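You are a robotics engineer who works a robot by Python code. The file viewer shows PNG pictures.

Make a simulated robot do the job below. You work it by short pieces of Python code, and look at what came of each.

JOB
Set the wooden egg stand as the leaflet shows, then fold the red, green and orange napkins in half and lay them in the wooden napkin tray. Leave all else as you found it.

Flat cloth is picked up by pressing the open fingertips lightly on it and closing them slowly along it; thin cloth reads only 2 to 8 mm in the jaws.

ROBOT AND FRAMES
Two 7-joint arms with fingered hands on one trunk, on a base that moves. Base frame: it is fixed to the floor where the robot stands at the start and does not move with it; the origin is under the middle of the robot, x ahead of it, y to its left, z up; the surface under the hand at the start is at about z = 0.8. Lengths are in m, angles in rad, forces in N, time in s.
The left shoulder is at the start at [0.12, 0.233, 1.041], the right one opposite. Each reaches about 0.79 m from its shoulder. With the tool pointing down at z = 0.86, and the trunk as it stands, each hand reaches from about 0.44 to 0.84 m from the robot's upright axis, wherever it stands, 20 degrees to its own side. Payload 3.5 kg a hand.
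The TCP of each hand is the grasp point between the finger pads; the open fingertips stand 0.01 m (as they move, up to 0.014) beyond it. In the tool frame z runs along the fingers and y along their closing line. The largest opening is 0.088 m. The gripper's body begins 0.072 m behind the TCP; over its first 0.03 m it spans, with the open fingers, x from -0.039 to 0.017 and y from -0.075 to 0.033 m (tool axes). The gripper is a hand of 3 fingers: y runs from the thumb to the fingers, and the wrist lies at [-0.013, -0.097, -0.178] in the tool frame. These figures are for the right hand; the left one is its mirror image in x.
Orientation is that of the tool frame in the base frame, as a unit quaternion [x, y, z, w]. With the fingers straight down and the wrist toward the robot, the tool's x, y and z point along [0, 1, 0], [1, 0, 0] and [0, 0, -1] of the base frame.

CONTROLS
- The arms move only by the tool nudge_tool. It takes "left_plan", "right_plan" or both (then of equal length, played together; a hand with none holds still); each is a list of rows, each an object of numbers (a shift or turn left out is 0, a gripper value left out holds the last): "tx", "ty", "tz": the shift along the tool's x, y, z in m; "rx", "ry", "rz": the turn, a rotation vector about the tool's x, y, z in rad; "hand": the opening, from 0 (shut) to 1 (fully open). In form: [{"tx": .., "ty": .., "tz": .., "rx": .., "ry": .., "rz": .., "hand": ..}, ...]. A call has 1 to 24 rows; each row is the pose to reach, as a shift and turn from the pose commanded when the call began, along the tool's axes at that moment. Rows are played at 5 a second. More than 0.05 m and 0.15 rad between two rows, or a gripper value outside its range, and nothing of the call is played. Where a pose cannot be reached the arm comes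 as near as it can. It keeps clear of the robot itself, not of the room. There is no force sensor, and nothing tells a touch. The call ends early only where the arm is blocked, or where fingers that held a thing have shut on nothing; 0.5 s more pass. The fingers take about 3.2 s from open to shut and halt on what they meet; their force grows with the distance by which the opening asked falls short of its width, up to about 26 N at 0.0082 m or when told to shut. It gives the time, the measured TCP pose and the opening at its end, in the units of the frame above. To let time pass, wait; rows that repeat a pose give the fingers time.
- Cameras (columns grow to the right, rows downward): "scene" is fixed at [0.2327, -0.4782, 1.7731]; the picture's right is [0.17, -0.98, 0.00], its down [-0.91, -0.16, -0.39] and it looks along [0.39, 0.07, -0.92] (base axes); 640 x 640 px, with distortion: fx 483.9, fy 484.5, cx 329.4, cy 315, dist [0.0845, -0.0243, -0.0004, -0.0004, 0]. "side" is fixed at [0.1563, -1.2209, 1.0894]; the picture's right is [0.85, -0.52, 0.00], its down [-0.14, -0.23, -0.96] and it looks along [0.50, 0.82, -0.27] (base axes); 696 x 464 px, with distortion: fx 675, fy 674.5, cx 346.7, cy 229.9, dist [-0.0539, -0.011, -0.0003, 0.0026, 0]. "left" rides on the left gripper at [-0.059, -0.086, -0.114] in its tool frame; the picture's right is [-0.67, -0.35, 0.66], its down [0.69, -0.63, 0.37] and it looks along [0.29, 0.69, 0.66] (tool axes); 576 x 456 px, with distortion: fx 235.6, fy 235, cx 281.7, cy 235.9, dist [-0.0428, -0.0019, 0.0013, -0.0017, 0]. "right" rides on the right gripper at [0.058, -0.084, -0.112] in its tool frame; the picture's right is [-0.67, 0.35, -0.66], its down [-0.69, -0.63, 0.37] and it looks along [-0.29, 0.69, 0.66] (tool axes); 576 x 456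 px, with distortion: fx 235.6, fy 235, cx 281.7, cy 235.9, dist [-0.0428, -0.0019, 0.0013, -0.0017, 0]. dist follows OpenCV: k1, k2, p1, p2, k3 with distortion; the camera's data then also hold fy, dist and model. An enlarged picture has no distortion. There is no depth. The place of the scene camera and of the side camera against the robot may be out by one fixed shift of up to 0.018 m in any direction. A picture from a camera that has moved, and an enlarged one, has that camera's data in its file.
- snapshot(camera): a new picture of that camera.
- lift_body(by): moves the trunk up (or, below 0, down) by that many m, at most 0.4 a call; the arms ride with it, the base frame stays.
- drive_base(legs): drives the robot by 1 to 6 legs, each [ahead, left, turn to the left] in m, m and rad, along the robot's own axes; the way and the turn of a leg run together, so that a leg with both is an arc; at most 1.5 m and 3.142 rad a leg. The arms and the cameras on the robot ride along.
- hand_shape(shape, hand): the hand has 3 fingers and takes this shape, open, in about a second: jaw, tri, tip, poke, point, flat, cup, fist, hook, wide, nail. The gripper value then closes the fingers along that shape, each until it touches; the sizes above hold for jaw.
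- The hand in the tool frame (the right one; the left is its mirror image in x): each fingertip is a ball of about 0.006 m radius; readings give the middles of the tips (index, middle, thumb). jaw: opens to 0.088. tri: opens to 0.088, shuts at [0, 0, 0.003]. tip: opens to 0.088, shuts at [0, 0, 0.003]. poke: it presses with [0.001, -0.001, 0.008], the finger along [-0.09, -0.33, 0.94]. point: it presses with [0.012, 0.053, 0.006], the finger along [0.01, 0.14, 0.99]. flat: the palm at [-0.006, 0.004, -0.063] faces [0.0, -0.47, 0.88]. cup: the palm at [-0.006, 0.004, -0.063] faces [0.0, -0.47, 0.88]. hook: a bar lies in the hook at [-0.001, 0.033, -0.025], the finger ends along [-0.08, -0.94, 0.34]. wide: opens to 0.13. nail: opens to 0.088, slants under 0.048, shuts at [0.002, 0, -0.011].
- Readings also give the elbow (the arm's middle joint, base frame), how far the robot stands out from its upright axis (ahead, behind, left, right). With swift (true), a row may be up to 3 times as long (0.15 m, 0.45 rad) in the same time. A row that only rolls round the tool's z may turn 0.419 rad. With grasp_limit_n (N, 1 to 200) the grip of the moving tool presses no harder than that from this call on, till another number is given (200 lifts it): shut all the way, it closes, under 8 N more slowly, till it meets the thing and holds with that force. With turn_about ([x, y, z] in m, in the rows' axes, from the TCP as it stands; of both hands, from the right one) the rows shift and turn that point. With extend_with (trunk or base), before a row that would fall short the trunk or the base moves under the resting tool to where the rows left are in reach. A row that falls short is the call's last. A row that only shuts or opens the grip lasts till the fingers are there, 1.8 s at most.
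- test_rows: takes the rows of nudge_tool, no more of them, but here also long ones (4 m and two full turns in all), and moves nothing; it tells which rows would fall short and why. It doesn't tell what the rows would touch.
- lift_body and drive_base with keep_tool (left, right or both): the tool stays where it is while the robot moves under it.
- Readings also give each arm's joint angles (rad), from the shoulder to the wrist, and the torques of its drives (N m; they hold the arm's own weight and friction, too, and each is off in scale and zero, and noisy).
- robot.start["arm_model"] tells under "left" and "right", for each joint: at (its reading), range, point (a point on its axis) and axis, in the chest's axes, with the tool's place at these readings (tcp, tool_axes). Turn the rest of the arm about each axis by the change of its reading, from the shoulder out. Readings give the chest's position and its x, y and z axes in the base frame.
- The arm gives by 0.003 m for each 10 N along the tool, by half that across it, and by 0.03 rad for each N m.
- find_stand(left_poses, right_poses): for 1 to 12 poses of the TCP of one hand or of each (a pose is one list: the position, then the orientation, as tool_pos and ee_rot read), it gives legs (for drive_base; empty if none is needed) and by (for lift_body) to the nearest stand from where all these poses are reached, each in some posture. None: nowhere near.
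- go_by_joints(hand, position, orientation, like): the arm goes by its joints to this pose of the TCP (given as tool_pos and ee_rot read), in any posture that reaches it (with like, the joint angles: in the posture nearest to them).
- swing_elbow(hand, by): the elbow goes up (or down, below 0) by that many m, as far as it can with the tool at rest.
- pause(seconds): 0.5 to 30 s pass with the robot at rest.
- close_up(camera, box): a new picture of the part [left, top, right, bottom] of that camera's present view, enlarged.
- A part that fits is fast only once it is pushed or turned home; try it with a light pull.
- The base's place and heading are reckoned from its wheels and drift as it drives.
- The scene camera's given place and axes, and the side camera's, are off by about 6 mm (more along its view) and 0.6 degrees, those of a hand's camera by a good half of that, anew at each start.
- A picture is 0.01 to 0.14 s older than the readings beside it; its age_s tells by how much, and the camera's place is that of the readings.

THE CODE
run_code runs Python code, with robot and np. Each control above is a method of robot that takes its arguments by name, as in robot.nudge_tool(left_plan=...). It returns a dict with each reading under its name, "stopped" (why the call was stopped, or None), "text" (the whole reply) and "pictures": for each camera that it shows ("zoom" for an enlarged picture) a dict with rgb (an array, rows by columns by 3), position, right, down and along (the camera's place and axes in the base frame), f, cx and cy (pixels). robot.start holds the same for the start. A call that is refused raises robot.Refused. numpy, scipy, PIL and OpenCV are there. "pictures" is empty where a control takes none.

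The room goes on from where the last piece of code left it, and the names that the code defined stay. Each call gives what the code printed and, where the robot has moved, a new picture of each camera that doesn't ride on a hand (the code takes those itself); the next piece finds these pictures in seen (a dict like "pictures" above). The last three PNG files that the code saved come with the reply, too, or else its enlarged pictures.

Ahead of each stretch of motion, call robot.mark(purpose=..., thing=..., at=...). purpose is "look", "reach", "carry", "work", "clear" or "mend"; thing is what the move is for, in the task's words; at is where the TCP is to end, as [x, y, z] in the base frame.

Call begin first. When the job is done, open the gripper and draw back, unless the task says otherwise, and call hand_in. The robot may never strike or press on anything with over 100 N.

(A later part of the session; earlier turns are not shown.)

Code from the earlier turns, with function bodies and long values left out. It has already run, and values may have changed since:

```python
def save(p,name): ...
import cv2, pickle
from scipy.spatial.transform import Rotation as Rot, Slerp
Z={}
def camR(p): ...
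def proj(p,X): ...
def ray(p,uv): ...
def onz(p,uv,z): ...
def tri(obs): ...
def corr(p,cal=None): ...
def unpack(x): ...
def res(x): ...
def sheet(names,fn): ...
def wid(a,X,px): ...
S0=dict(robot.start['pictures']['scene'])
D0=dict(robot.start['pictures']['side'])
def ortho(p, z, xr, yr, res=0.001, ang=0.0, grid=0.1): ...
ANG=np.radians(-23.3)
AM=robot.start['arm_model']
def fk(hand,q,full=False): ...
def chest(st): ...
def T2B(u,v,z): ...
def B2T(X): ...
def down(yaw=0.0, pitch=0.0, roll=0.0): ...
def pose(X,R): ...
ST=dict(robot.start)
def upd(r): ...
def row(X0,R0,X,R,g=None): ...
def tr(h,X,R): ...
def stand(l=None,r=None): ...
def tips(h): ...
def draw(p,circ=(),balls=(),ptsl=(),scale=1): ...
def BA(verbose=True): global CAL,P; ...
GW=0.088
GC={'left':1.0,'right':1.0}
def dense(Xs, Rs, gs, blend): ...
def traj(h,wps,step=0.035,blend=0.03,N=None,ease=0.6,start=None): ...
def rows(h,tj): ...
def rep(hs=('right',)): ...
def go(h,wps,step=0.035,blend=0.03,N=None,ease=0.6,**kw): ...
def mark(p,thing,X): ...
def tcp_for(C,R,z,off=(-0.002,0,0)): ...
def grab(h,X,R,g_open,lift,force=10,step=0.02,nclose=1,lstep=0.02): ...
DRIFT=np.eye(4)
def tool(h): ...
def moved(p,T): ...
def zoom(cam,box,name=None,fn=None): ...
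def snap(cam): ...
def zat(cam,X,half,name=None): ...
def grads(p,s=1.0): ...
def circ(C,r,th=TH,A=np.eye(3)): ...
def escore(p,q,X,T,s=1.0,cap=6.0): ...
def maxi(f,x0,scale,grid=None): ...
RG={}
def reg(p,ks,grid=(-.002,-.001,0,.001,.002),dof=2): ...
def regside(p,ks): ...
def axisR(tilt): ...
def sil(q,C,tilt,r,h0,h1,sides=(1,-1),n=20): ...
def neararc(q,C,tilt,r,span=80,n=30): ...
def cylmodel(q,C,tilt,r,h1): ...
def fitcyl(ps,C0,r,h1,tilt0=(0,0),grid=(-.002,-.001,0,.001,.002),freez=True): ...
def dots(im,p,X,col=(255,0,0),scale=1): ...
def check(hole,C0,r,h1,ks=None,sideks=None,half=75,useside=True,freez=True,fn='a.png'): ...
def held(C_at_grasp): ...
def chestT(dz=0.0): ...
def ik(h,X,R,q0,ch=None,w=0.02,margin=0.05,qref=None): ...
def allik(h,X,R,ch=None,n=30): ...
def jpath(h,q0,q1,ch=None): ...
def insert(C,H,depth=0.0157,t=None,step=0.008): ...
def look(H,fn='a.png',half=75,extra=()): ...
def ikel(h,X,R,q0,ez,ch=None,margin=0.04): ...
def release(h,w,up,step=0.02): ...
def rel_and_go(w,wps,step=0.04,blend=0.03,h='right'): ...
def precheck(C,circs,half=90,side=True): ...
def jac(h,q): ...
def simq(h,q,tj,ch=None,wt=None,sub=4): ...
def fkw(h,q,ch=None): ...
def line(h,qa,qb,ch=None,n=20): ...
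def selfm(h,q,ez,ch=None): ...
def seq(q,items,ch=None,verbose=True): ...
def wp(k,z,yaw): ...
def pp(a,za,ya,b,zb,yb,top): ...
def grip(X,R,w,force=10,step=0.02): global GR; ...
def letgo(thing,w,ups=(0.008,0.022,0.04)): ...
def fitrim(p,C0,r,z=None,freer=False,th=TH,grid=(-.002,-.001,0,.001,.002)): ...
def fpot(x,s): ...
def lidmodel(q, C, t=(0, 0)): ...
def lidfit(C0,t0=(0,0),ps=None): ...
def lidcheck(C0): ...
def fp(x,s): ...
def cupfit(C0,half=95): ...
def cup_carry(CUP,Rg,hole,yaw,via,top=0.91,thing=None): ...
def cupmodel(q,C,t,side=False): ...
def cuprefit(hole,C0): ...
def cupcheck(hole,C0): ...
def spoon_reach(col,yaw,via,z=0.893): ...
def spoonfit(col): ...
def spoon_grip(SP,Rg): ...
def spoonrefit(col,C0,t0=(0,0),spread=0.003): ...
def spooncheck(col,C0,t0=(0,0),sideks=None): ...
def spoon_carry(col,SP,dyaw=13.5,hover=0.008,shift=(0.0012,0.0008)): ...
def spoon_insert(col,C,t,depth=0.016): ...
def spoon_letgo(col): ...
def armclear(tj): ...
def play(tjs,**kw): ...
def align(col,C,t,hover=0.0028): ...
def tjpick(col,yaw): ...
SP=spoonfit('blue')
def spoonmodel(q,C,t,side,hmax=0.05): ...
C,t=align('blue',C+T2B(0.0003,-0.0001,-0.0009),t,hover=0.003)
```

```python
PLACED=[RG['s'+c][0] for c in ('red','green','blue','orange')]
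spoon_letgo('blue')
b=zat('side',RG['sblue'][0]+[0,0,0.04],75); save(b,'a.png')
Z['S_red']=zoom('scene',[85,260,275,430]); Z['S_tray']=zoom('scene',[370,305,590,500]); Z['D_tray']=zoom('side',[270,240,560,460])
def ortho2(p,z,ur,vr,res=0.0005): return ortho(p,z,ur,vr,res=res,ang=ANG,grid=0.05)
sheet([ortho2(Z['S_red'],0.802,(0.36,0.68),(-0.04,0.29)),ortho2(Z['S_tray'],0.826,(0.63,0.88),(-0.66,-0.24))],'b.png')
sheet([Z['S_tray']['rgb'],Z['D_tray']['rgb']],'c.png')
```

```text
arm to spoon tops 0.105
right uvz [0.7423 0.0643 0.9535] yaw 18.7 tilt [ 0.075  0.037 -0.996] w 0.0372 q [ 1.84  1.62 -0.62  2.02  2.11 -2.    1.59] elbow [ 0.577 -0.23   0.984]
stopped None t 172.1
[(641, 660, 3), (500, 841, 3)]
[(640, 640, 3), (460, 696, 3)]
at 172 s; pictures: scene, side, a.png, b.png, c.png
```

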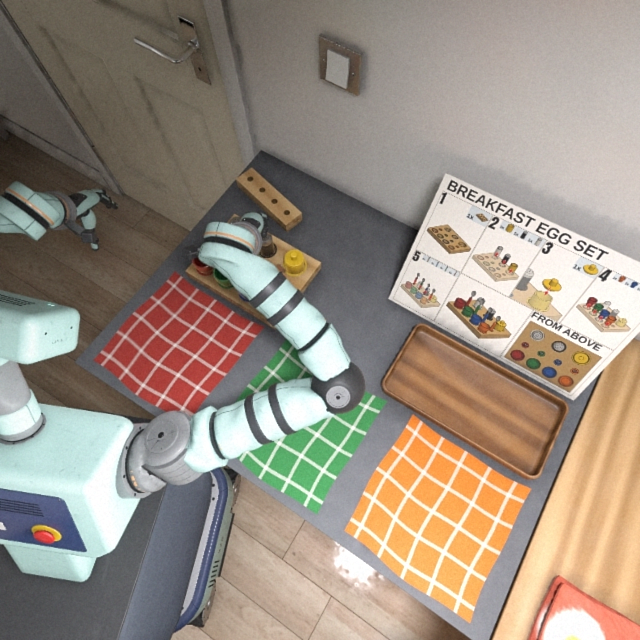

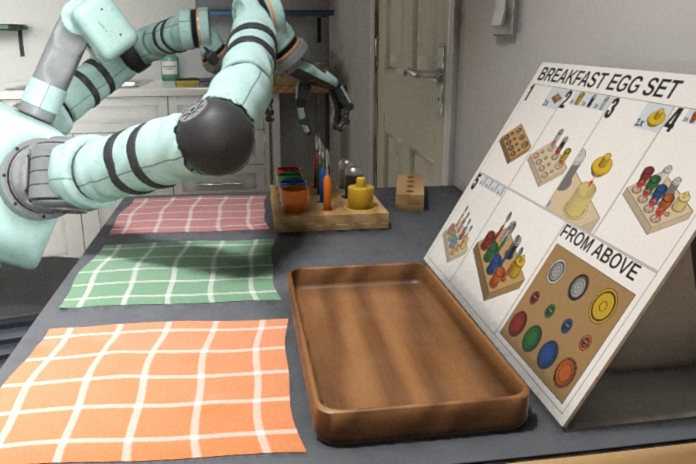

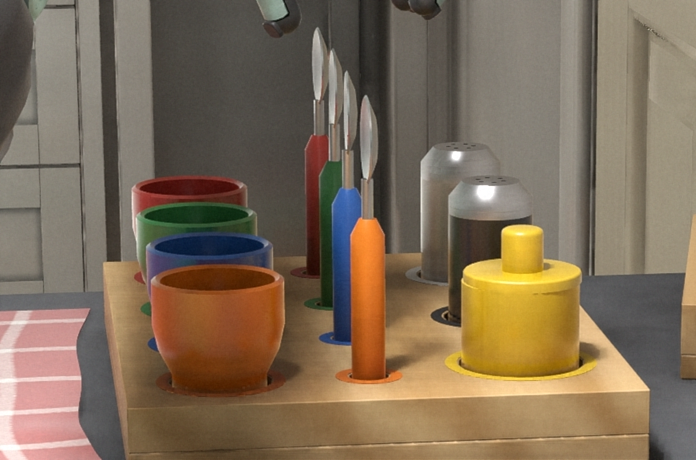

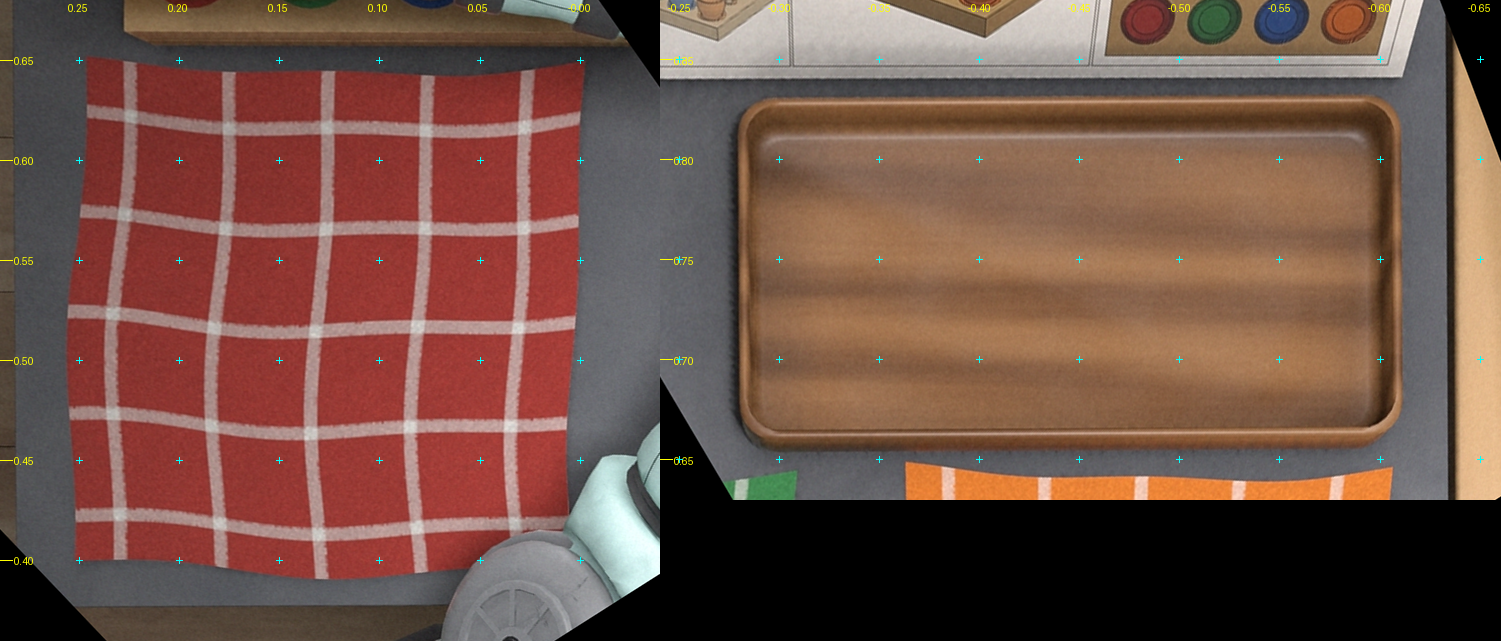

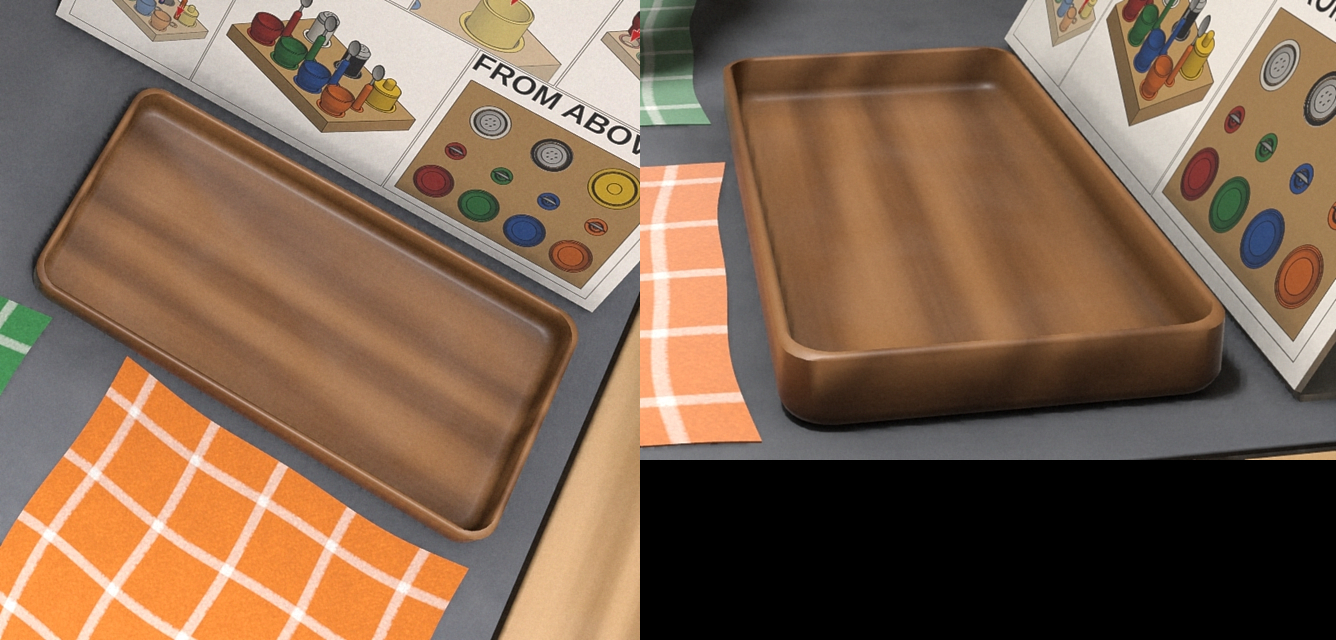

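```python
a=zoom('scene',[440,440,640,640]); r_=snap('right'); l_=snap('left')
sheet([a['rgb'],r_['rgb'],l_['rgb']],'a.png')
qs,qd=corr(S0),corr(D0)
# counter edge: side view line against scene view line
for z in (0.76,0.78,0.80,0.82): print(z,B2T(onz(qs,[(582,400),(500,630)],z)).round(3).tolist(),B2T(onz(qd,[(690,459),(620,463)],z)).round(3).tolist())
for v0 in (-0.2,-0.33,-0.45,-0.55):
    print(v0,stand([pose(T2B(0.62,v0+0.12,0.83),down())],[pose(T2B(0.62,v0-0.12,0.83),down()),pose(T2B(0.8,v0-0.12,0.9),down())]))
```

```text
[(640, 640, 3), (456, 576, 3), (456, 576, 3)]
0.76 [[0.883, -0.644, 0.76], [0.42, -0.667, 0.76]] [[0.971, -0.614, 0.76], [0.91, -0.608, 0.76]]
0.78 [[0.874, -0.638, 0.78], [0.42, -0.66, 0.78]] [[0.95, -0.639, 0.78], [0.893, -0.634, 0.78]]
0.8 [[0.864, -0.632, 0.8], [0.419, -0.653, 0.8]] [[0.929, -0.665, 0.8], [0.875, -0.66, 0.8]]
0.82 [[0.854, -0.626, 0.82], [0.419, -0.647, 0.82]] [[0.907, -0.691, 0.82], [0.858, -0.686, 0.82]]
-0.2 (array([ 0.089, -0.061]), np.float64(23.2), 0.0)
-0.33 (array([ 0.079, -0.228]), np.float64(23.2), 0.0)
-0.45 (array([ 0.148, -0.199]), np.float64(8.2), 0.0)
-0.55 (array([ 0.108, -0.297]), np.float64(8.2), 0.0)
at 172 s; pictures: scene, side, a.png
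```

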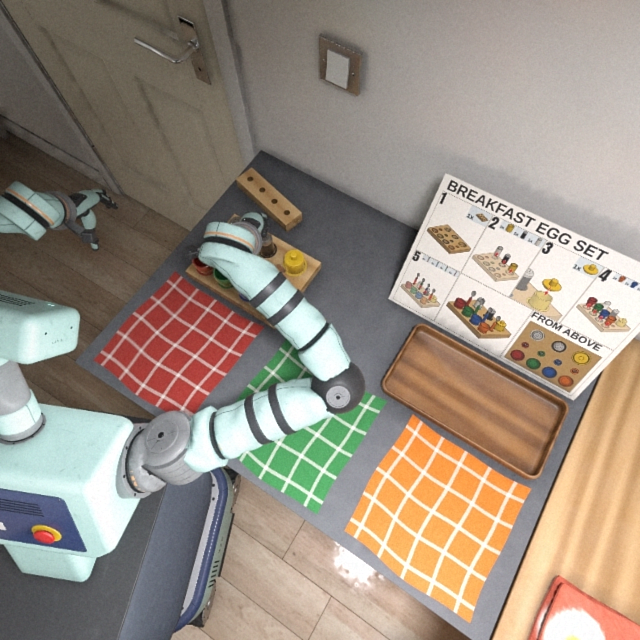

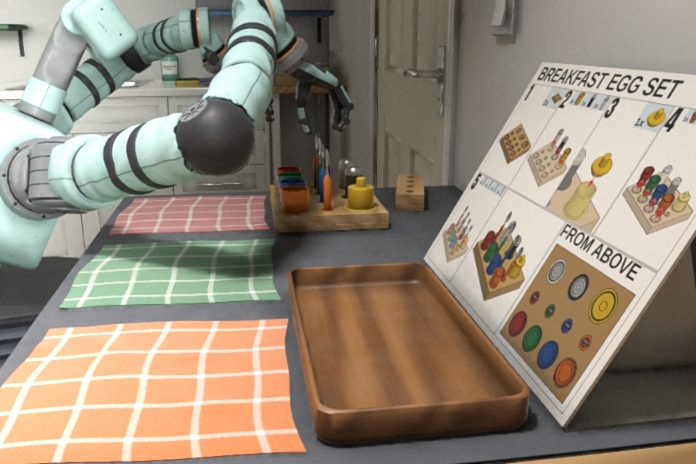

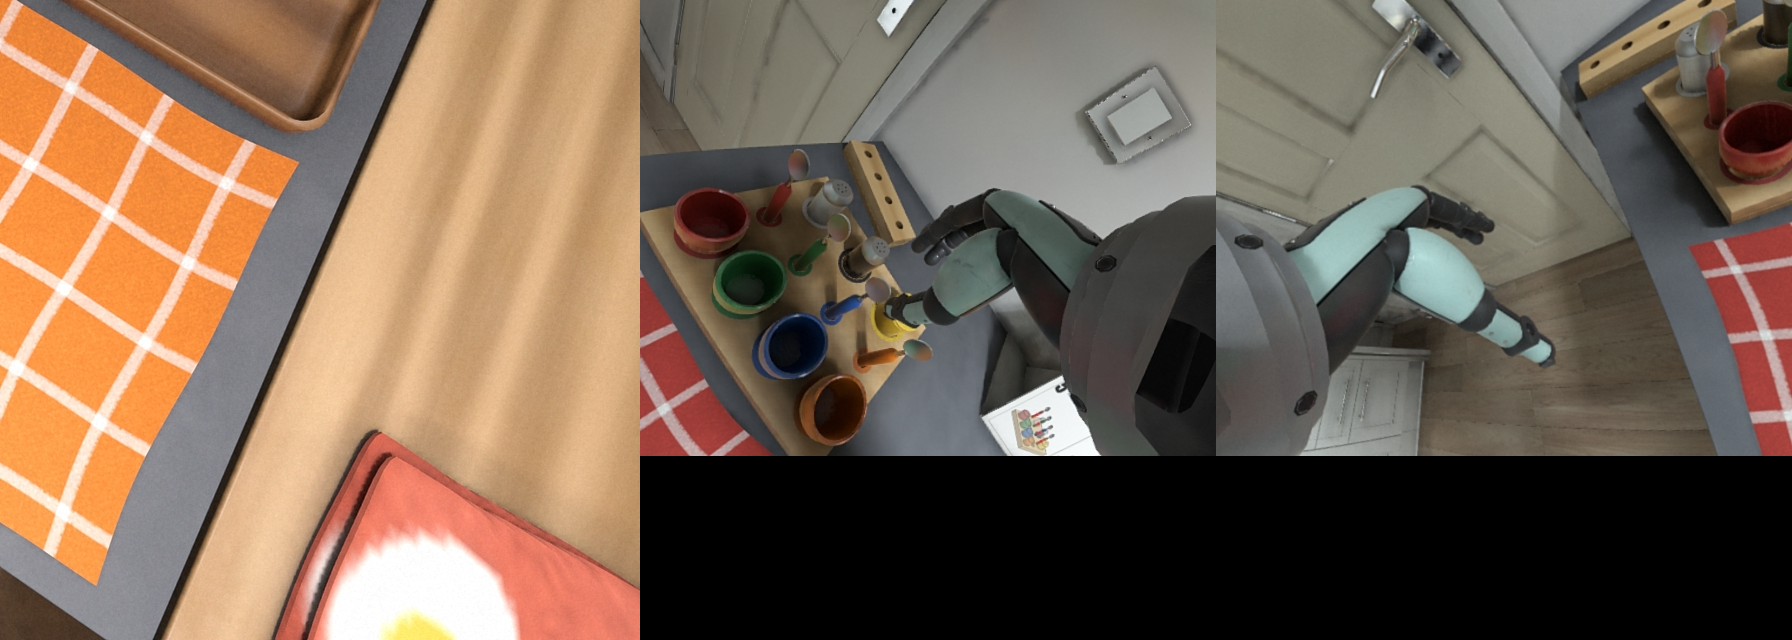

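```python
def mkch(u0,v0,hd=0.0,dz=0.0):
    x=0.0617-0.551*dz; z=1.0342+1.246*dz; pit=np.radians(16.96-114.4*dz)
    Rz=Rot.from_euler('z',ANG+hd).as_matrix()
    return T2B(u0,v0,0)+Rz@np.array([x,-0.003,z]), Rz@Rot.from_euler('y',pit).as_matrix()
bx,by,bh=ST['robot x, y, heading']; ub,vb,_=B2T([bx,by,0]); print(ub,vb)
def afterlift(h,dz):
    q=np.array(ST[h+'_joint angles']); X,R=fkw(h,q,mkch(ub,vb,bh-ANG,-0.1))
    for d in np.linspace(-0.1,dz,11)[1:]: q=simq(h,q,[(X+[0,0,d+0.1],R)],mkch(ub,vb,bh-ANG,d))[0][0]
    return q
def run2(qs,ch,name,wl,wr):
    out={}
    for h,w in (('left',wl),('right',wr)):
        st=fkw(h,qs[h],ch); o=simq(h,qs[h],traj(h,w,step=0.03,start=st),ch); out[h]=o[-1][0]
        lim=np.array(AM[h]['range']); mg=min(min((a[0]-lim[:,0]).min(),(lim[:,1]-a[0]).min()) for a in o)
        print('  %-9s %-5s'%(name,h),out[h].round(2),'el',B2T(o[-1][1]).round(2),'minz %.2f'%min(a[1][2] for a in o),'margin %.2f'%mg,'err %.3f'%max(a[2] for a in o))
    return out
HALF=0.098
def both(u,vc,z,lean=1.5): 
    R=down(0,np.radians(lean)); return (T2B(u,vc+HALF,z),R),(T2B(u,vc-HALF,z),R)
def W2(*l): return [a[0] for a in l],[a[1] for a in l]
def scenario(dz,u0,vr,vt):
    print('trunk',dz,'u0',u0,'v red',vr,'v tray',vt)
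    qs={h:afterlift(h,dz) for h in('left','right')}
    ch=mkch(u0,vr,0,dz)
    qs=run2(qs,ch,'red',*W2(both(0.523,0.127,0.86),both(0.523,0.127,0.809)))
    qs=run2(qs,ch,'lift',*W2(both(0.523,0.127,0.96),both(0.53,vr-0.445-vt,0.96)))
    ch=mkch(u0,vt,0,dz)
    for nm,vc in (('green',-0.18),('orange',-0.485)):
        qs=run2(qs,ch,'tray',*W2(both(0.81,-0.445,0.96,15),both(0.81,-0.445,0.91,15)))
        qs=run2(qs,ch,'lay',*W2(both(0.70,-0.445,0.82,20)))
        qs=run2(qs,ch,nm,*W2(both(0.68,-0.445,0.88,20),both(0.523,vc,0.86),both(0.523,vc,0.809)))
        qs=run2(qs,ch,'lift',*W2(both(0.523,vc,0.96)))
scenario(0.0,0.04,0.08,-0.34)
scenario(0.06,0.06,0.08,-0.34)
```

```text
0.09867204934140333 0.10662493460146957
trunk 0.0 u0 0.04 v red 0.08 v tray -0.34
  red       left  [ 1.7   1.2  -1.54  2.36  1.24 -1.6   2.21] el [0.39 0.51 1.07] minz 1.07 margin 0.13 err 0.000
  red       right [ 1.53  0.8  -1.25  2.2   1.41 -2.05  2.38] el [ 0.44 -0.27  0.99] minz 0.99 margin 0.26 err 0.000
  lift      left  [ 2.22  0.79 -1.46  2.03  1.86 -1.8   2.31] el [0.43 0.37 1.17] minz 1.07 margin 0.13 err 0.000
  lift      right [ 1.52  1.4  -0.79  2.32  1.84 -1.89  1.88] el [ 0.33 -0.4   1.08] minz 1.00 margin 0.19 err 0.000
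  tray      left  [ 1.92  0.41 -1.41  0.87  1.24 -1.18  1.43] el [ 0.46 -0.14  1.06] minz 1.06 margin 0.52 err 0.000
  tray      right [ 1.5   0.83 -0.81  1.24  1.1  -1.29  1.09] el [ 0.43 -0.7   1.  ] minz 1.00 margin 0.23 err 0.000
  lay       left  [ 1.77  0.59 -1.53  1.57  0.95 -1.49  2.11] el [ 0.46 -0.07  1.03] minz 1.03 margin 0.85 err 0.000
  lay       right [ 1.12  1.01 -0.82  1.85  0.78 -1.35  1.51] el [ 0.37 -0.78  0.94] minz 0.94 margin 0.66 err 0.000
  green     left  [ 1.57  1.61 -1.52  2.39  1.09 -1.22  1.81] el [0.29 0.16 1.09] minz 1.03 margin 0.11 err 0.000
  green     right [ 1.5   0.36 -1.14  1.89  1.44 -2.33  2.45] el [ 0.45 -0.57  0.94] minz 0.94 margin 0.44 err 0.000
  lift      left  [ 1.94  1.74 -1.35  2.35  1.75 -1.44  1.58] el [0.25 0.16 1.14] minz 1.09 margin 0.10 err 0.000
  lift      right [ 1.87  0.46 -1.02  1.87  1.96 -2.47  2.58] el [ 0.46 -0.57  1.06] minz 0.95 margin 0.39 err 0.000
  tray      left  [ 1.93  0.41 -1.42  0.87  1.25 -1.17  1.44] el [ 0.46 -0.14  1.06] minz 1.06 margin 0.18 err 0.000
  tray      right [ 1.41  0.72 -0.56  1.24  0.99 -1.4   1.  ] el [ 0.43 -0.69  0.96] minz 0.96 margin 0.38 err 0.000
  lay       left  [ 1.78  0.59 -1.54  1.57  0.95 -1.48  2.12] el [ 0.46 -0.07  1.03] minz 1.03 margin 0.85 err 0.000
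  lay       right [ 0.97  0.85 -0.56  1.84  0.75 -1.44  1.33] el [ 0.35 -0.75  0.88] minz 0.88 margin 0.67 err 0.000
  orange    left  [ 1.89  0.52 -1.55  1.96  1.48 -1.84  2.51] el [ 0.46 -0.1   1.06] minz 1.04 margin 0.49 err 0.000
  orange    right [ 0.69  1.14 -0.38  2.37  1.3  -1.85  1.63] el [ 0.27 -0.83  0.91] minz 0.89 margin 0.13 err 0.000
  lift      left  [ 2.18  0.65 -1.37  1.93  1.89 -1.93  2.39] el [ 0.44 -0.09  1.16] minz 1.07 margin 0.49 err 0.000
  lift      right [ 1.14  1.37 -0.34  2.33  1.91 -2.06  1.79] el [ 0.31 -0.84  1.02] minz 0.92 margin 0.13 err 0.000
trunk 0.06 u0 0.06 v red 0.08 v tray -0.34
  red       left  [ 1.44  1.05 -1.64  2.21  0.97 -1.49  2.22] el [0.38 0.5  1.1 ] minz 1.10 margin 0.24 err 0.000
  red       right [ 1.23  0.69 -1.31  2.06  1.1  -1.9   2.23] el [ 0.41 -0.27  1.01] minz 1.01 margin 0.33 err 0.000
  lift      left  [ 1.94  0.69 -1.52  2.02  1.62 -1.73  2.36] el [0.43 0.36 1.2 ] minz 1.11 margin 0.18 err 0.000
  lift      right [ 1.22  1.3  -0.87  2.33  1.53 -1.77  1.85] el [ 0.32 -0.4   1.11] minz 1.01 margin 0.19 err 0.000
  tray      left  [ 1.71  0.25 -1.48  0.67  1.15 -0.98  1.39] el [ 0.44 -0.16  1.1 ] minz 1.10 margin 0.53 err 0.000
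  tray      right [ 1.32  0.72 -0.91  1.12  0.96 -1.07  1.07] el [ 0.42 -0.69  1.05] minz 1.05 margin 0.22 err 0.000
  lay       left  [ 1.54  0.45 -1.59  1.38  0.76 -1.34  2.12] el [ 0.44 -0.09  1.06] minz 1.06 margin 0.70 err 0.000
  lay       right [ 0.94  0.87 -0.9   1.68  0.55 -1.15  1.5 ] el [ 0.35 -0.76  0.98] minz 0.98 margin 0.84 err 0.000
  green     left  [ 1.34  1.41 -1.64  2.24  0.8  -1.13  1.93] el [0.3  0.15 1.13] minz 1.07 margin 0.22 err 0.000
  green     right [ 1.08  0.22 -1.07  1.75  1.   -2.16  2.13] el [ 0.39 -0.57  0.93] minz 0.93 margin 0.53 err 0.000
  lift      left  [ 1.71  1.63 -1.53  2.36  1.39 -1.26  1.67] el [0.26 0.16 1.2 ] minz 1.13 margin 0.15 err 0.000
  lift      right [ 1.32  0.19 -0.82  1.85  1.7  -2.82  2.55] el [ 0.42 -0.54  1.  ] minz 0.93 margin 0.04 err 0.000
  tray      left  [ 1.72  0.25 -1.51  0.67  1.17 -0.97  1.4 ] el [ 0.44 -0.16  1.1 ] minz 1.10 margin 0.18 err 0.000
  tray      right [ 1.21  0.6  -0.59  1.11  0.83 -1.19  0.92] el [ 0.41 -0.67  1.01] minz 0.97 margin 0.05 err 0.000
  lay       left  [ 1.56  0.45 -1.63  1.38  0.77 -1.32  2.14] el [ 0.44 -0.09  1.07] minz 1.07 margin 0.70 err 0.000
  lay       right [ 0.76  0.69 -0.59  1.67  0.51 -1.22  1.23] el [ 0.32 -0.73  0.92] minz 0.92 margin 0.85 err 0.000
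  orange    left  [ 1.6   0.42 -1.6   1.82  1.24 -1.75  2.45] el [ 0.45 -0.1   1.08] minz 1.07 margin 0.55 err 0.000
  orange    right [ 0.43  0.92 -0.44  2.22  0.97 -1.69  1.41] el [ 0.23 -0.8   0.93] minz 0.92 margin 0.25 err 0.000
  lift      left  [ 1.88  0.55 -1.42  1.93  1.66 -1.88  2.42] el [ 0.44 -0.09  1.18] minz 1.08 margin 0.55 err 0.000
  lift      right [ 0.78  1.13 -0.32  2.33  1.6  -2.06  1.7 ] el [ 0.29 -0.83  1.02] minz 0.93 margin 0.18 err 0.000
at 172 s; pictures: none, as the robot has not moved
```

```python
def basepose():
    x,y,h=ST['robot x, y, heading']; X=DRIFT[:3,:3]@np.array([x,y,0])+DRIFT[:3,3]
    return X,h+np.arctan2(DRIFT[1,0],DRIFT[0,0])
def drive_to(u,v,hd=0.0,**kw):
    X,h=basepose(); d=Rot.from_euler('z',-h).as_matrix()@(T2B(u,v,0)-X); th=ANG+hd-h
    if abs(th)>1e-3:
        M=np.array([[np.sin(th),-(1-np.cos(th))],[1-np.cos(th),np.sin(th)]])/th; a=np.linalg.solve(M,d[:2])
    else: a=d[:2]; th=0.0
    r=upd(robot.drive_base(legs=[[float(a[0]),float(a[1]),float(th)]],**kw)); X,h=basepose()
    print('base',B2T(X).round(4),'heading %.1f'%np.degrees(h-ANG)); rep(('left','right')); return r
mark('reach','red napkin',T2B(0.523,0.029,0.809))
r=upd(robot.lift_body(by=0.1)); rep(('left','right'))
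drive_to(0.03,0.08)
Z['S_nap']=zoom('scene',[85,260,275,430]); l_=snap('left'); r_=snap('right')
sheet([draw(l_,[RG[k] for k in RG],scale=2),draw(r_,[RG[k] for k in RG],scale=2)],'a.png')
```

```text
left uvz [0.6214 0.3528 1.035 ] yaw 23.5 tilt [-0.004  0.006 -1.   ] w 0.0878 q [ 2.31  0.85 -1.48  1.66  1.97 -1.69  1.85] elbow [0.321 0.529 1.201]
right uvz [0.7444 0.0649 1.0512] yaw 18.9 tilt [ 0.072  0.038 -0.997] w 0.0372 q [ 1.68  1.49 -0.8   1.89  1.91 -1.8   1.45] elbow [ 0.543 -0.232  1.11 ]
stopped None t 173.8
base [0.0316 0.0749 0.    ] heading -0.4
left uvz [0.6046 0.0971 1.0373] yaw 0.0 tilt [-0.002  0.004 -1.   ] w 0.0878 q [ 2.32  0.85 -1.48  1.66  1.98 -1.69  1.85] elbow [0.4   0.378 1.202]
right uvz [ 0.6034 -0.2149  1.0537] yaw -4.5 tilt [ 0.086  0.007 -0.996] w 0.0372 q [ 1.68  1.49 -0.8   1.89  1.91 -1.8   1.45] elbow [ 0.302 -0.409  1.111]
stopped None t 175.9
[(912, 1152, 3), (912, 1152, 3)]
at 176 s; pictures: scene, side
```

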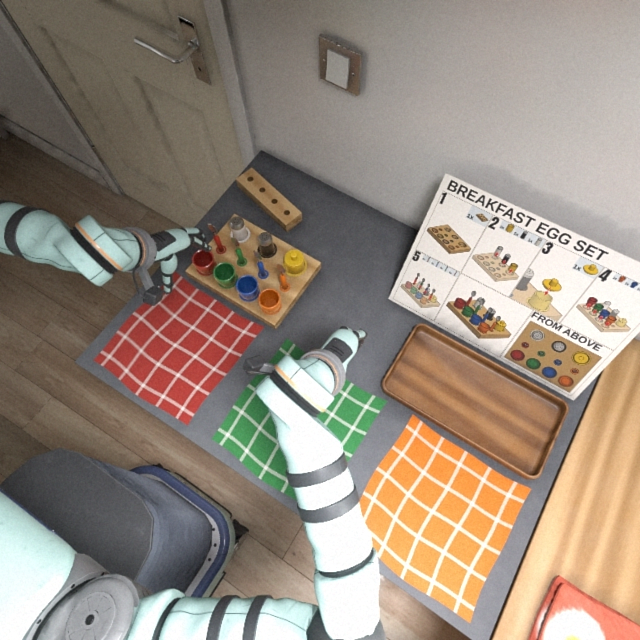

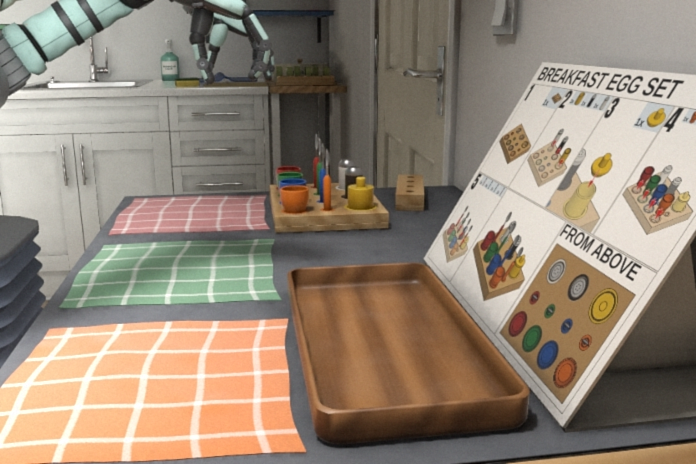

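```python
o1=ortho2(Z['S_nap'],0.8015,(0.37,0.68),(-0.04,0.29)); o2=ortho2(l_,0.8015,(0.37,0.88),(-0.2,0.29),0.001); o3=ortho2(r_,0.8015,(0.37,0.88),(-0.3,0.19),0.001)
sheet([o1,o2,o3],'a.png')
sheet([draw(l_,[RG[k] for k in RG]),draw(r_,[RG[k] for k in RG])],'b.png')
def napmask(im,col):
    hsv=cv2.cvtColor(im,cv2.COLOR_RGB2HSV); H,S,V=[hsv[...,i].astype(int) for i in range(3)]
    if col=='red': m=((H<8)|(H>170))&(S>110)
    elif col=='green': m=(H>50)&(H<85)&(S>90)
    else: m=(H>5)&(H<22)&(S>150)&(V>190)
    m=cv2.morphologyEx(m.astype(np.uint8),cv2.MORPH_OPEN,np.ones((3,3)))
    m=cv2.morphologyEx(m,cv2.MORPH_CLOSE,np.ones((25,25)))
    n,lab,stt,_=cv2.connectedComponentsWithStats(m); return lab==1+np.argmax(stt[1:,4])
def napline(p,col,ur,vr,res=0.0005):
    im=ortho(p,0.8015,ur,vr,res=res,ang=ANG,grid=0); m=napmask(im,col)
    rr,cc=np.nonzero(m); U=ur[1]-rr*res; V=vr[1]-cc*res
    vs=np.linspace(np.percentile(V,5),np.percentile(V,95),7)
    for v in vs:
        k=abs(V-v)<0.002; print('v %.3f near %.4f far %.4f mid %.4f'%(v,U[k].min(),U[k].max(),(U[k].min()+U[k].max())/2))
    for u in (0.41,0.47,0.522,0.58,0.63):
        k=abs(U-u)<0.002; print('u %.3f right %.4f left %.4f mid %.4f'%(u,V[k].min(),V[k].max(),(V[k].min()+V[k].max())/2))
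napline(Z['S_nap'],'red',(0.37,0.66),(-0.04,0.29))
```

```text
[(621, 660, 3), (510, 490, 3), (510, 490, 3)]
[(456, 576, 3), (456, 576, 3)]
v 0.015 near 0.3975 far 0.6470 mid 0.5222
v 0.052 near 0.3965 far 0.6425 mid 0.5195
v 0.089 near 0.3930 far 0.6430 mid 0.5180
v 0.126 near 0.3910 far 0.6445 mid 0.5178
v 0.163 near 0.3940 far 0.6440 mid 0.5190
v 0.200 near 0.3995 far 0.6455 mid 0.5225
v 0.236 near 0.4005 far 0.6505 mid 0.5255
u 0.410 right 0.0055 left 0.2525 mid 0.1290
u 0.470 right 0.0075 left 0.2550 mid 0.1312
u 0.522 right 0.0030 left 0.2560 mid 0.1295
u 0.580 right 0.0015 left 0.2240 mid 0.1127
u 0.630 right 0.0000 left 0.2370 mid 0.1185
at 176 s; pictures: a.png, b.png
```

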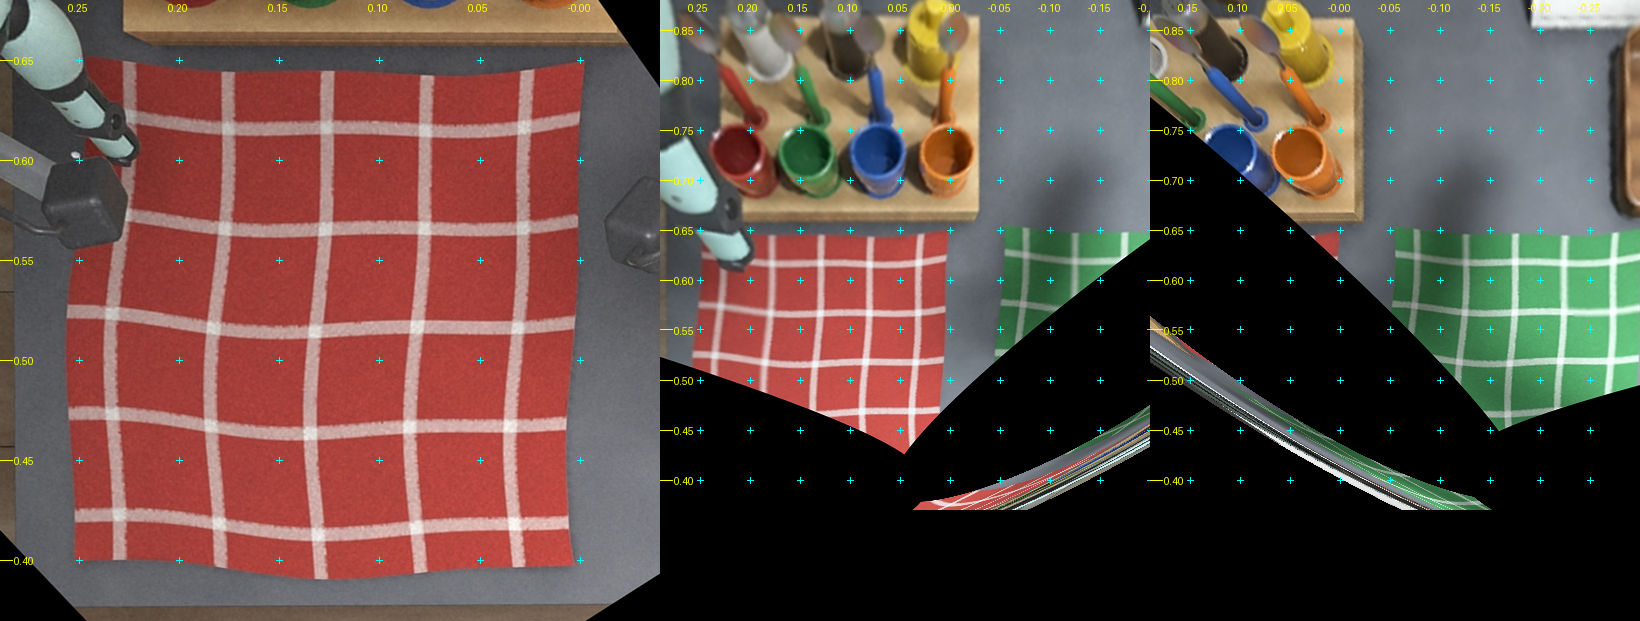

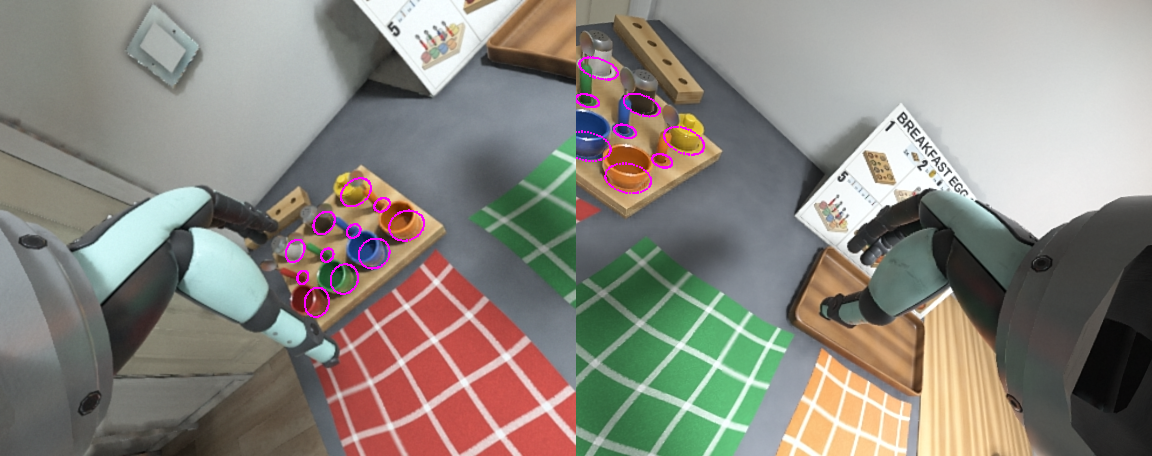

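```python
def go2(wl,wr,step=0.035,blend=0.03,N=None,ease=0.6,**kw):
    if N is None: N=max(len(traj('left',wl,step,blend,None,ease)),len(traj('right',wr,step,blend,None,ease)))
    return play({'left':traj('left',wl,step,blend,N,ease),'right':traj('right',wr,step,blend,N,ease)},**kw)
RN=down(0,np.radians(1.5)); WO=0.044
GL=T2B(0.5245,0.229,0.809); GRt=T2B(0.5215,0.030,0.809)
mark('reach','red napkin',GRt)
go2([(GL+[0,0,0.09],RN,WO),(GL+[0,0,0.012],RN,WO)],[(GRt+T2B(0,-0.02,0.09),RN,WO),(GRt+[0,0,0.012],RN,WO)],step=0.04,blend=0.05)
def tipinfo():
    for h in('left','right'): print(h,B2T(tips(h)).round(4).tolist(),ST[h+'_gripper_width'])
def lookboth(fn='a.png',half=110,sidehalf=70,dz=0.0):
    ims=[]
    for h in('left','right'):
        a=zat(h,tool(h)[0]-[0,0,dz],half); ims.append(a['rgb'])
    b=zat('side',(tool('right')[0]+tool('left')[0])/2-[0,0,dz],sidehalf); Z['lb']=b
    sheet(ims+[b['rgb']],fn)
tipinfo(); lookboth()
o=[ortho2(snap(h),0.8015,(0.44,0.66),(-0.04,0.29)) for h in('left','right')]; sheet(o,'b.png')
```

```text
arm to spoon tops 0.278
left uvz [0.5244 0.2306 0.8218] yaw -0.1 tilt [ 0.024  0.001 -1.   ] w 0.0443 q [ 1.83  1.24 -1.63  2.35  1.26 -1.5   2.17] elbow [0.37  0.51  1.095]
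right uvz [0.5221 0.0301 0.8198] yaw -0.1 tilt [ 0.03   0.002 -1.   ] w 0.0426 q [ 1.62  0.81 -1.3   2.19  1.44 -2.    2.38] elbow [ 0.43  -0.27   1.013]
stopped None t 179.3
left [[0.5524, 0.2258, 0.8183], [0.552, 0.2392, 0.8195], [0.4953, 0.2307, 0.8193]] 0.0443
right [[0.549, 0.035, 0.8177], [0.5502, 0.0205, 0.8172], [0.4939, 0.0304, 0.8156]] 0.0426
[(454, 576, 3), (454, 576, 3), (460, 696, 3)]
[(441, 660, 3), (441, 660, 3)]
at 179 s; pictures: scene, side, a.png, b.png
```

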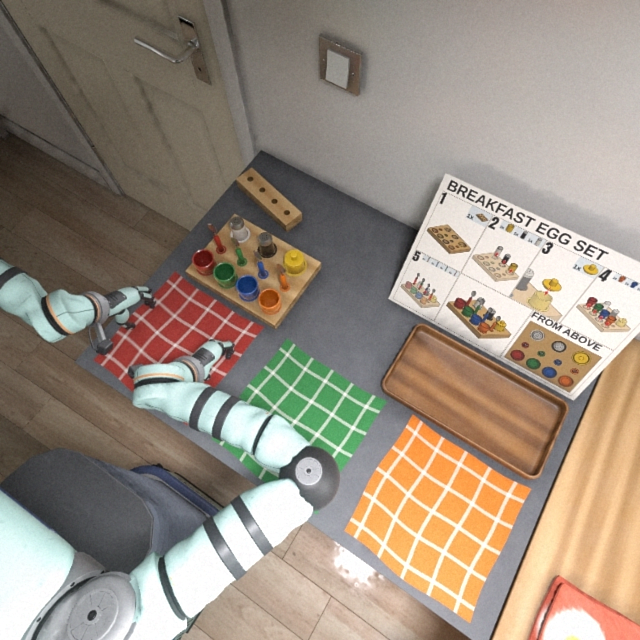

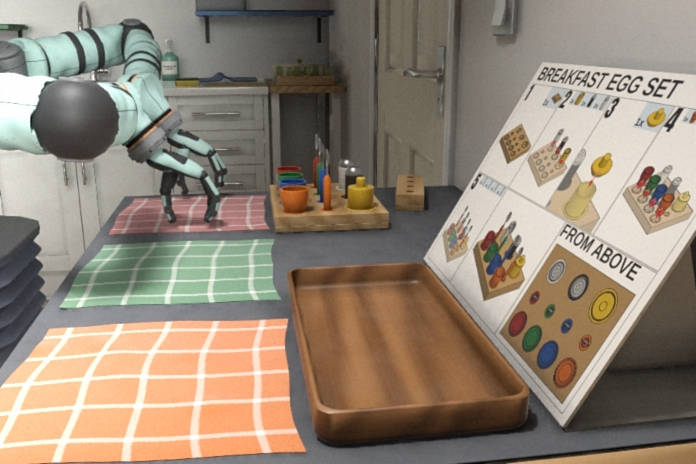

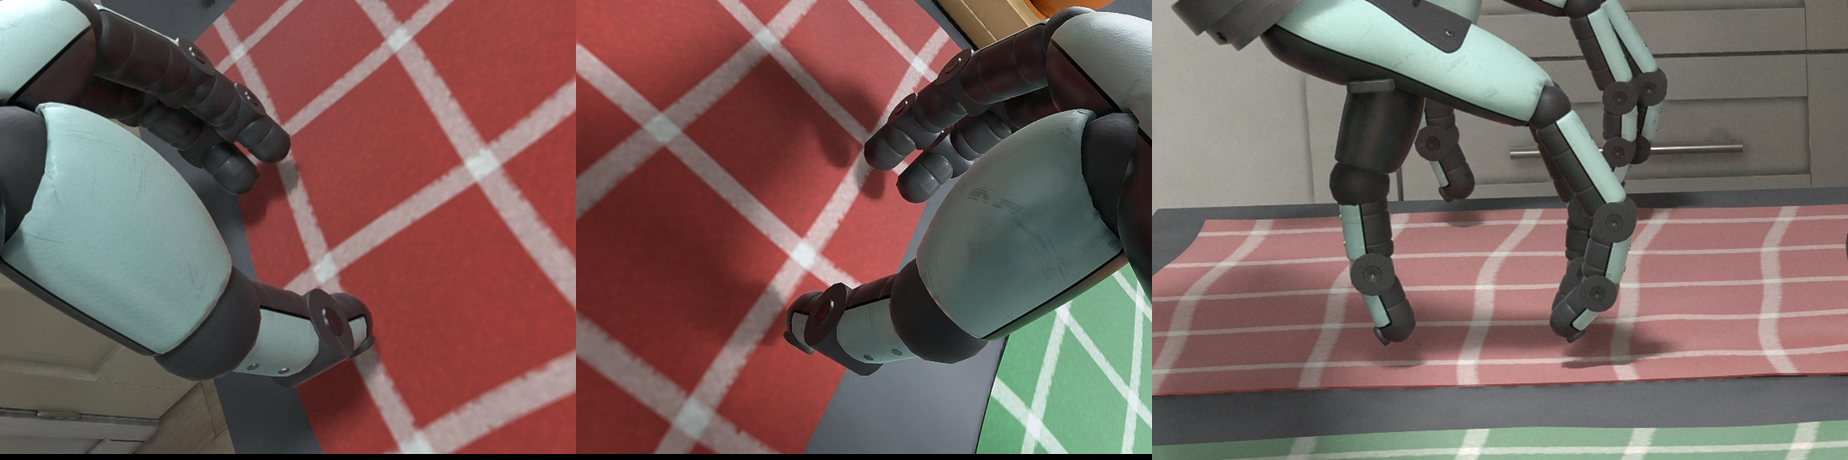

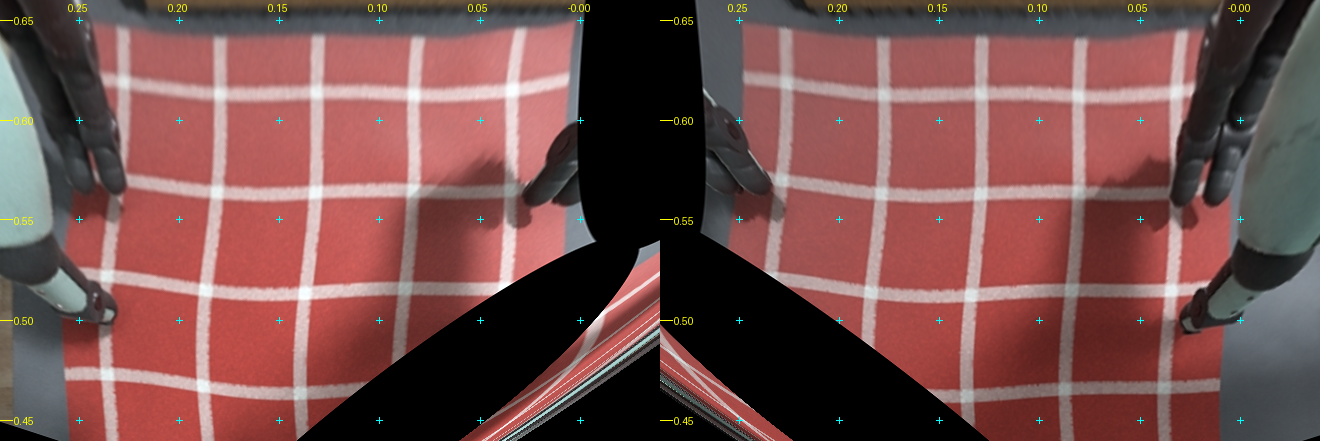

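```python
GL=GL+T2B(-0.0015,0.002,0); GRt=GRt+T2B(-0.0015,0.002,0); GL[2]=GRt[2]=0.8082
def seg(h,X,R,g,fr):
    X0,R0=tool(h); sl=Slerp([0,1],Rot.from_matrix(np.array([R0,R])))
    return [(X0+(X-X0)*f,sl([f]).as_matrix()[0],g) for f in fr]
print(ST['left_joint torques'],ST['right_joint torques'])
play({'left':seg('left',GL,RN,WO/GW,(0.45,0.75,0.92,1)),'right':seg('right',GRt,RN,WO/GW,(0.45,0.75,0.92,1))})
print(ST['left_joint torques'],ST['right_joint torques'])
tipinfo(); lookboth(sidehalf=58)
```

```text
[12.77, 3.81, 4.68, 1.51, -0.08, 0.09, 0.25] [8.11, 2.47, 3.61, 0.45, -0.48, -0.08, -0.02]
arm to spoon tops 0.276
left uvz [0.5229 0.2303 0.8107] yaw -0.1 tilt [ 0.023 -0.001 -1.   ] w 0.0441 q [ 1.8   1.23 -1.64  2.34  1.22 -1.5   2.18] elbow [0.373 0.509 1.088]
right uvz [0.5199 0.0315 0.8109] yaw -0.1 tilt [ 0.019 -0.003 -1.   ] w 0.0424 q [ 1.61  0.8  -1.31  2.17  1.43 -1.99  2.37] elbow [ 0.43  -0.267  1.007]
stopped None t 180.4
[10.38, 2.85, 2.88, 1.77, 0.42, 0.31, 0.21] [6.68, 2.0, 2.66, 0.33, 0.23, 0.16, -0.07]
left [[0.5509, 0.2255, 0.8072], [0.5505, 0.2389, 0.8083], [0.495, 0.2313, 0.8078]] 0.0441
right [[0.5468, 0.0365, 0.8085], [0.548, 0.022, 0.8081], [0.4917, 0.0319, 0.8069]] 0.0424
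[(454, 576, 3), (454, 576, 3), (460, 696, 3)]
at 180 s; pictures: scene, side, a.png
```

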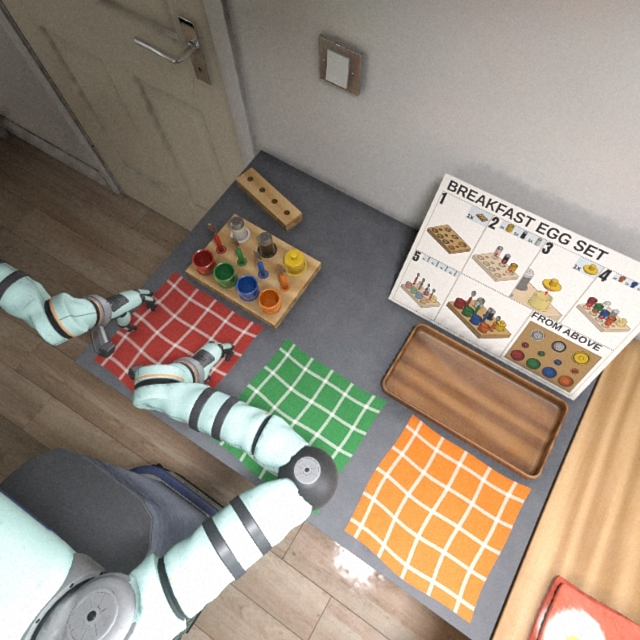

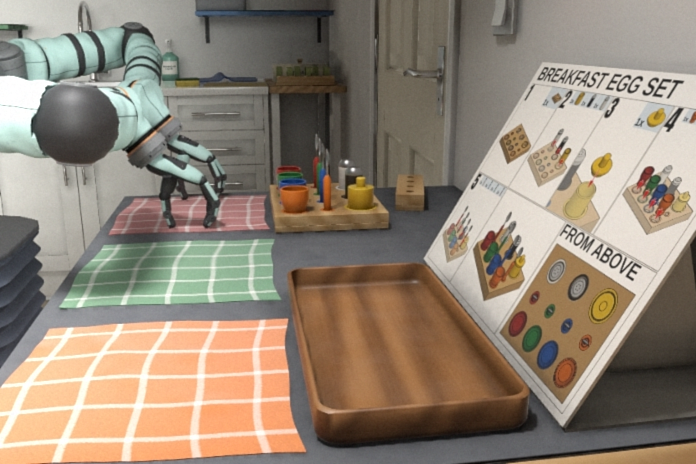

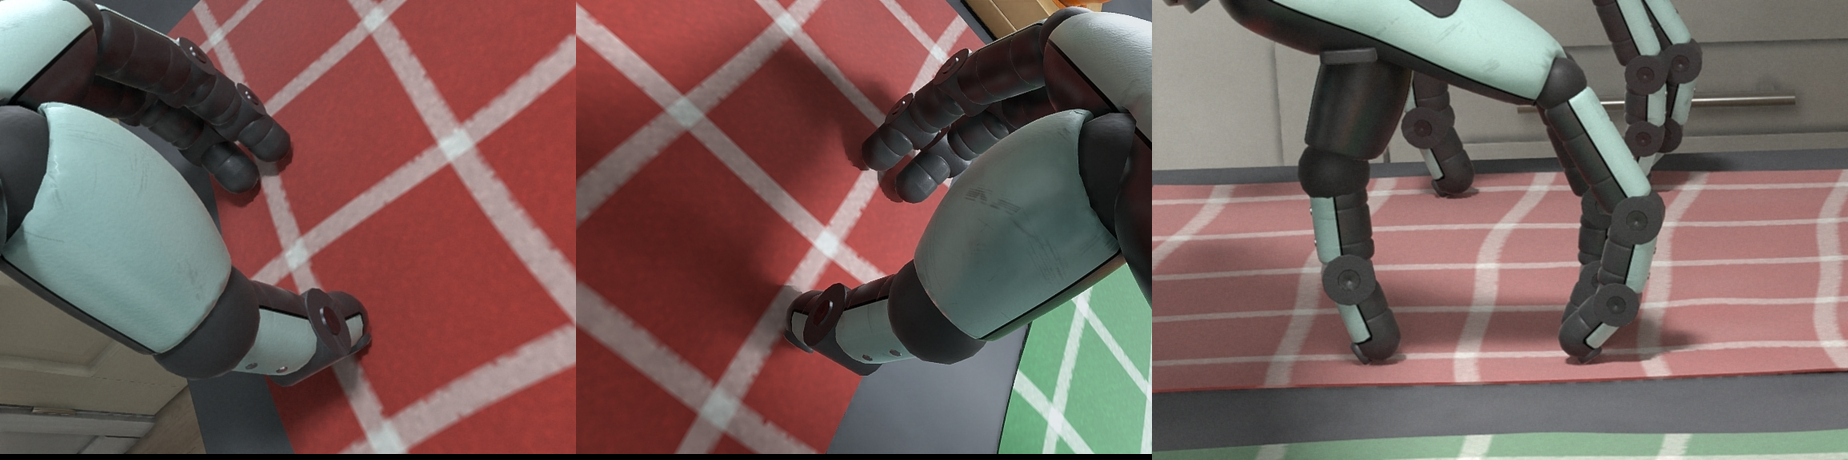

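```python
def pinch(thing,n=9):
    mark('work',thing,tool('right')[0])
    tj={h:[tool(h)+(GC[h]*(1-(i+1)/n),) for i in range(n)] for h in('left','right')}
    play(tj,grasp_limit_n=20); tipinfo(); print(ST['left_joint torques'],ST['right_joint torques'])
pinch('red napkin'); lookboth(sidehalf=75)
```

```text
arm to spoon tops 0.276
left uvz [0.5239 0.2296 0.8099] yaw -0.1 tilt [ 0.025  0.002 -1.   ] w 0.0 q [ 1.8   1.22 -1.64  2.35  1.22 -1.5   2.18] elbow [0.373 0.508 1.087]
right uvz [0.5197 0.0309 0.8101] yaw -0.1 tilt [ 0.022 -0.003 -1.   ] w 0.0 q [ 1.61  0.8  -1.31  2.18  1.42 -2.    2.38] elbow [ 0.43  -0.267  1.007]
stopped None t 188.9
left [[0.5245, 0.2235, 0.8066], [0.5233, 0.2395, 0.8068], [0.5273, 0.2311, 0.8084]] 0.0
right [[0.5219, 0.0385, 0.8078], [0.5198, 0.0242, 0.8075], [0.5249, 0.0317, 0.8096]] 0.0
[10.05, 3.59, 2.58, 2.24, 0.81, 0.16, 0.19] [7.37, 1.77, 2.95, 0.91, 0.13, 0.29, 0.01]
[(454, 576, 3), (454, 576, 3), (460, 696, 3)]
at 193 s; pictures: scene, side, a.png
```

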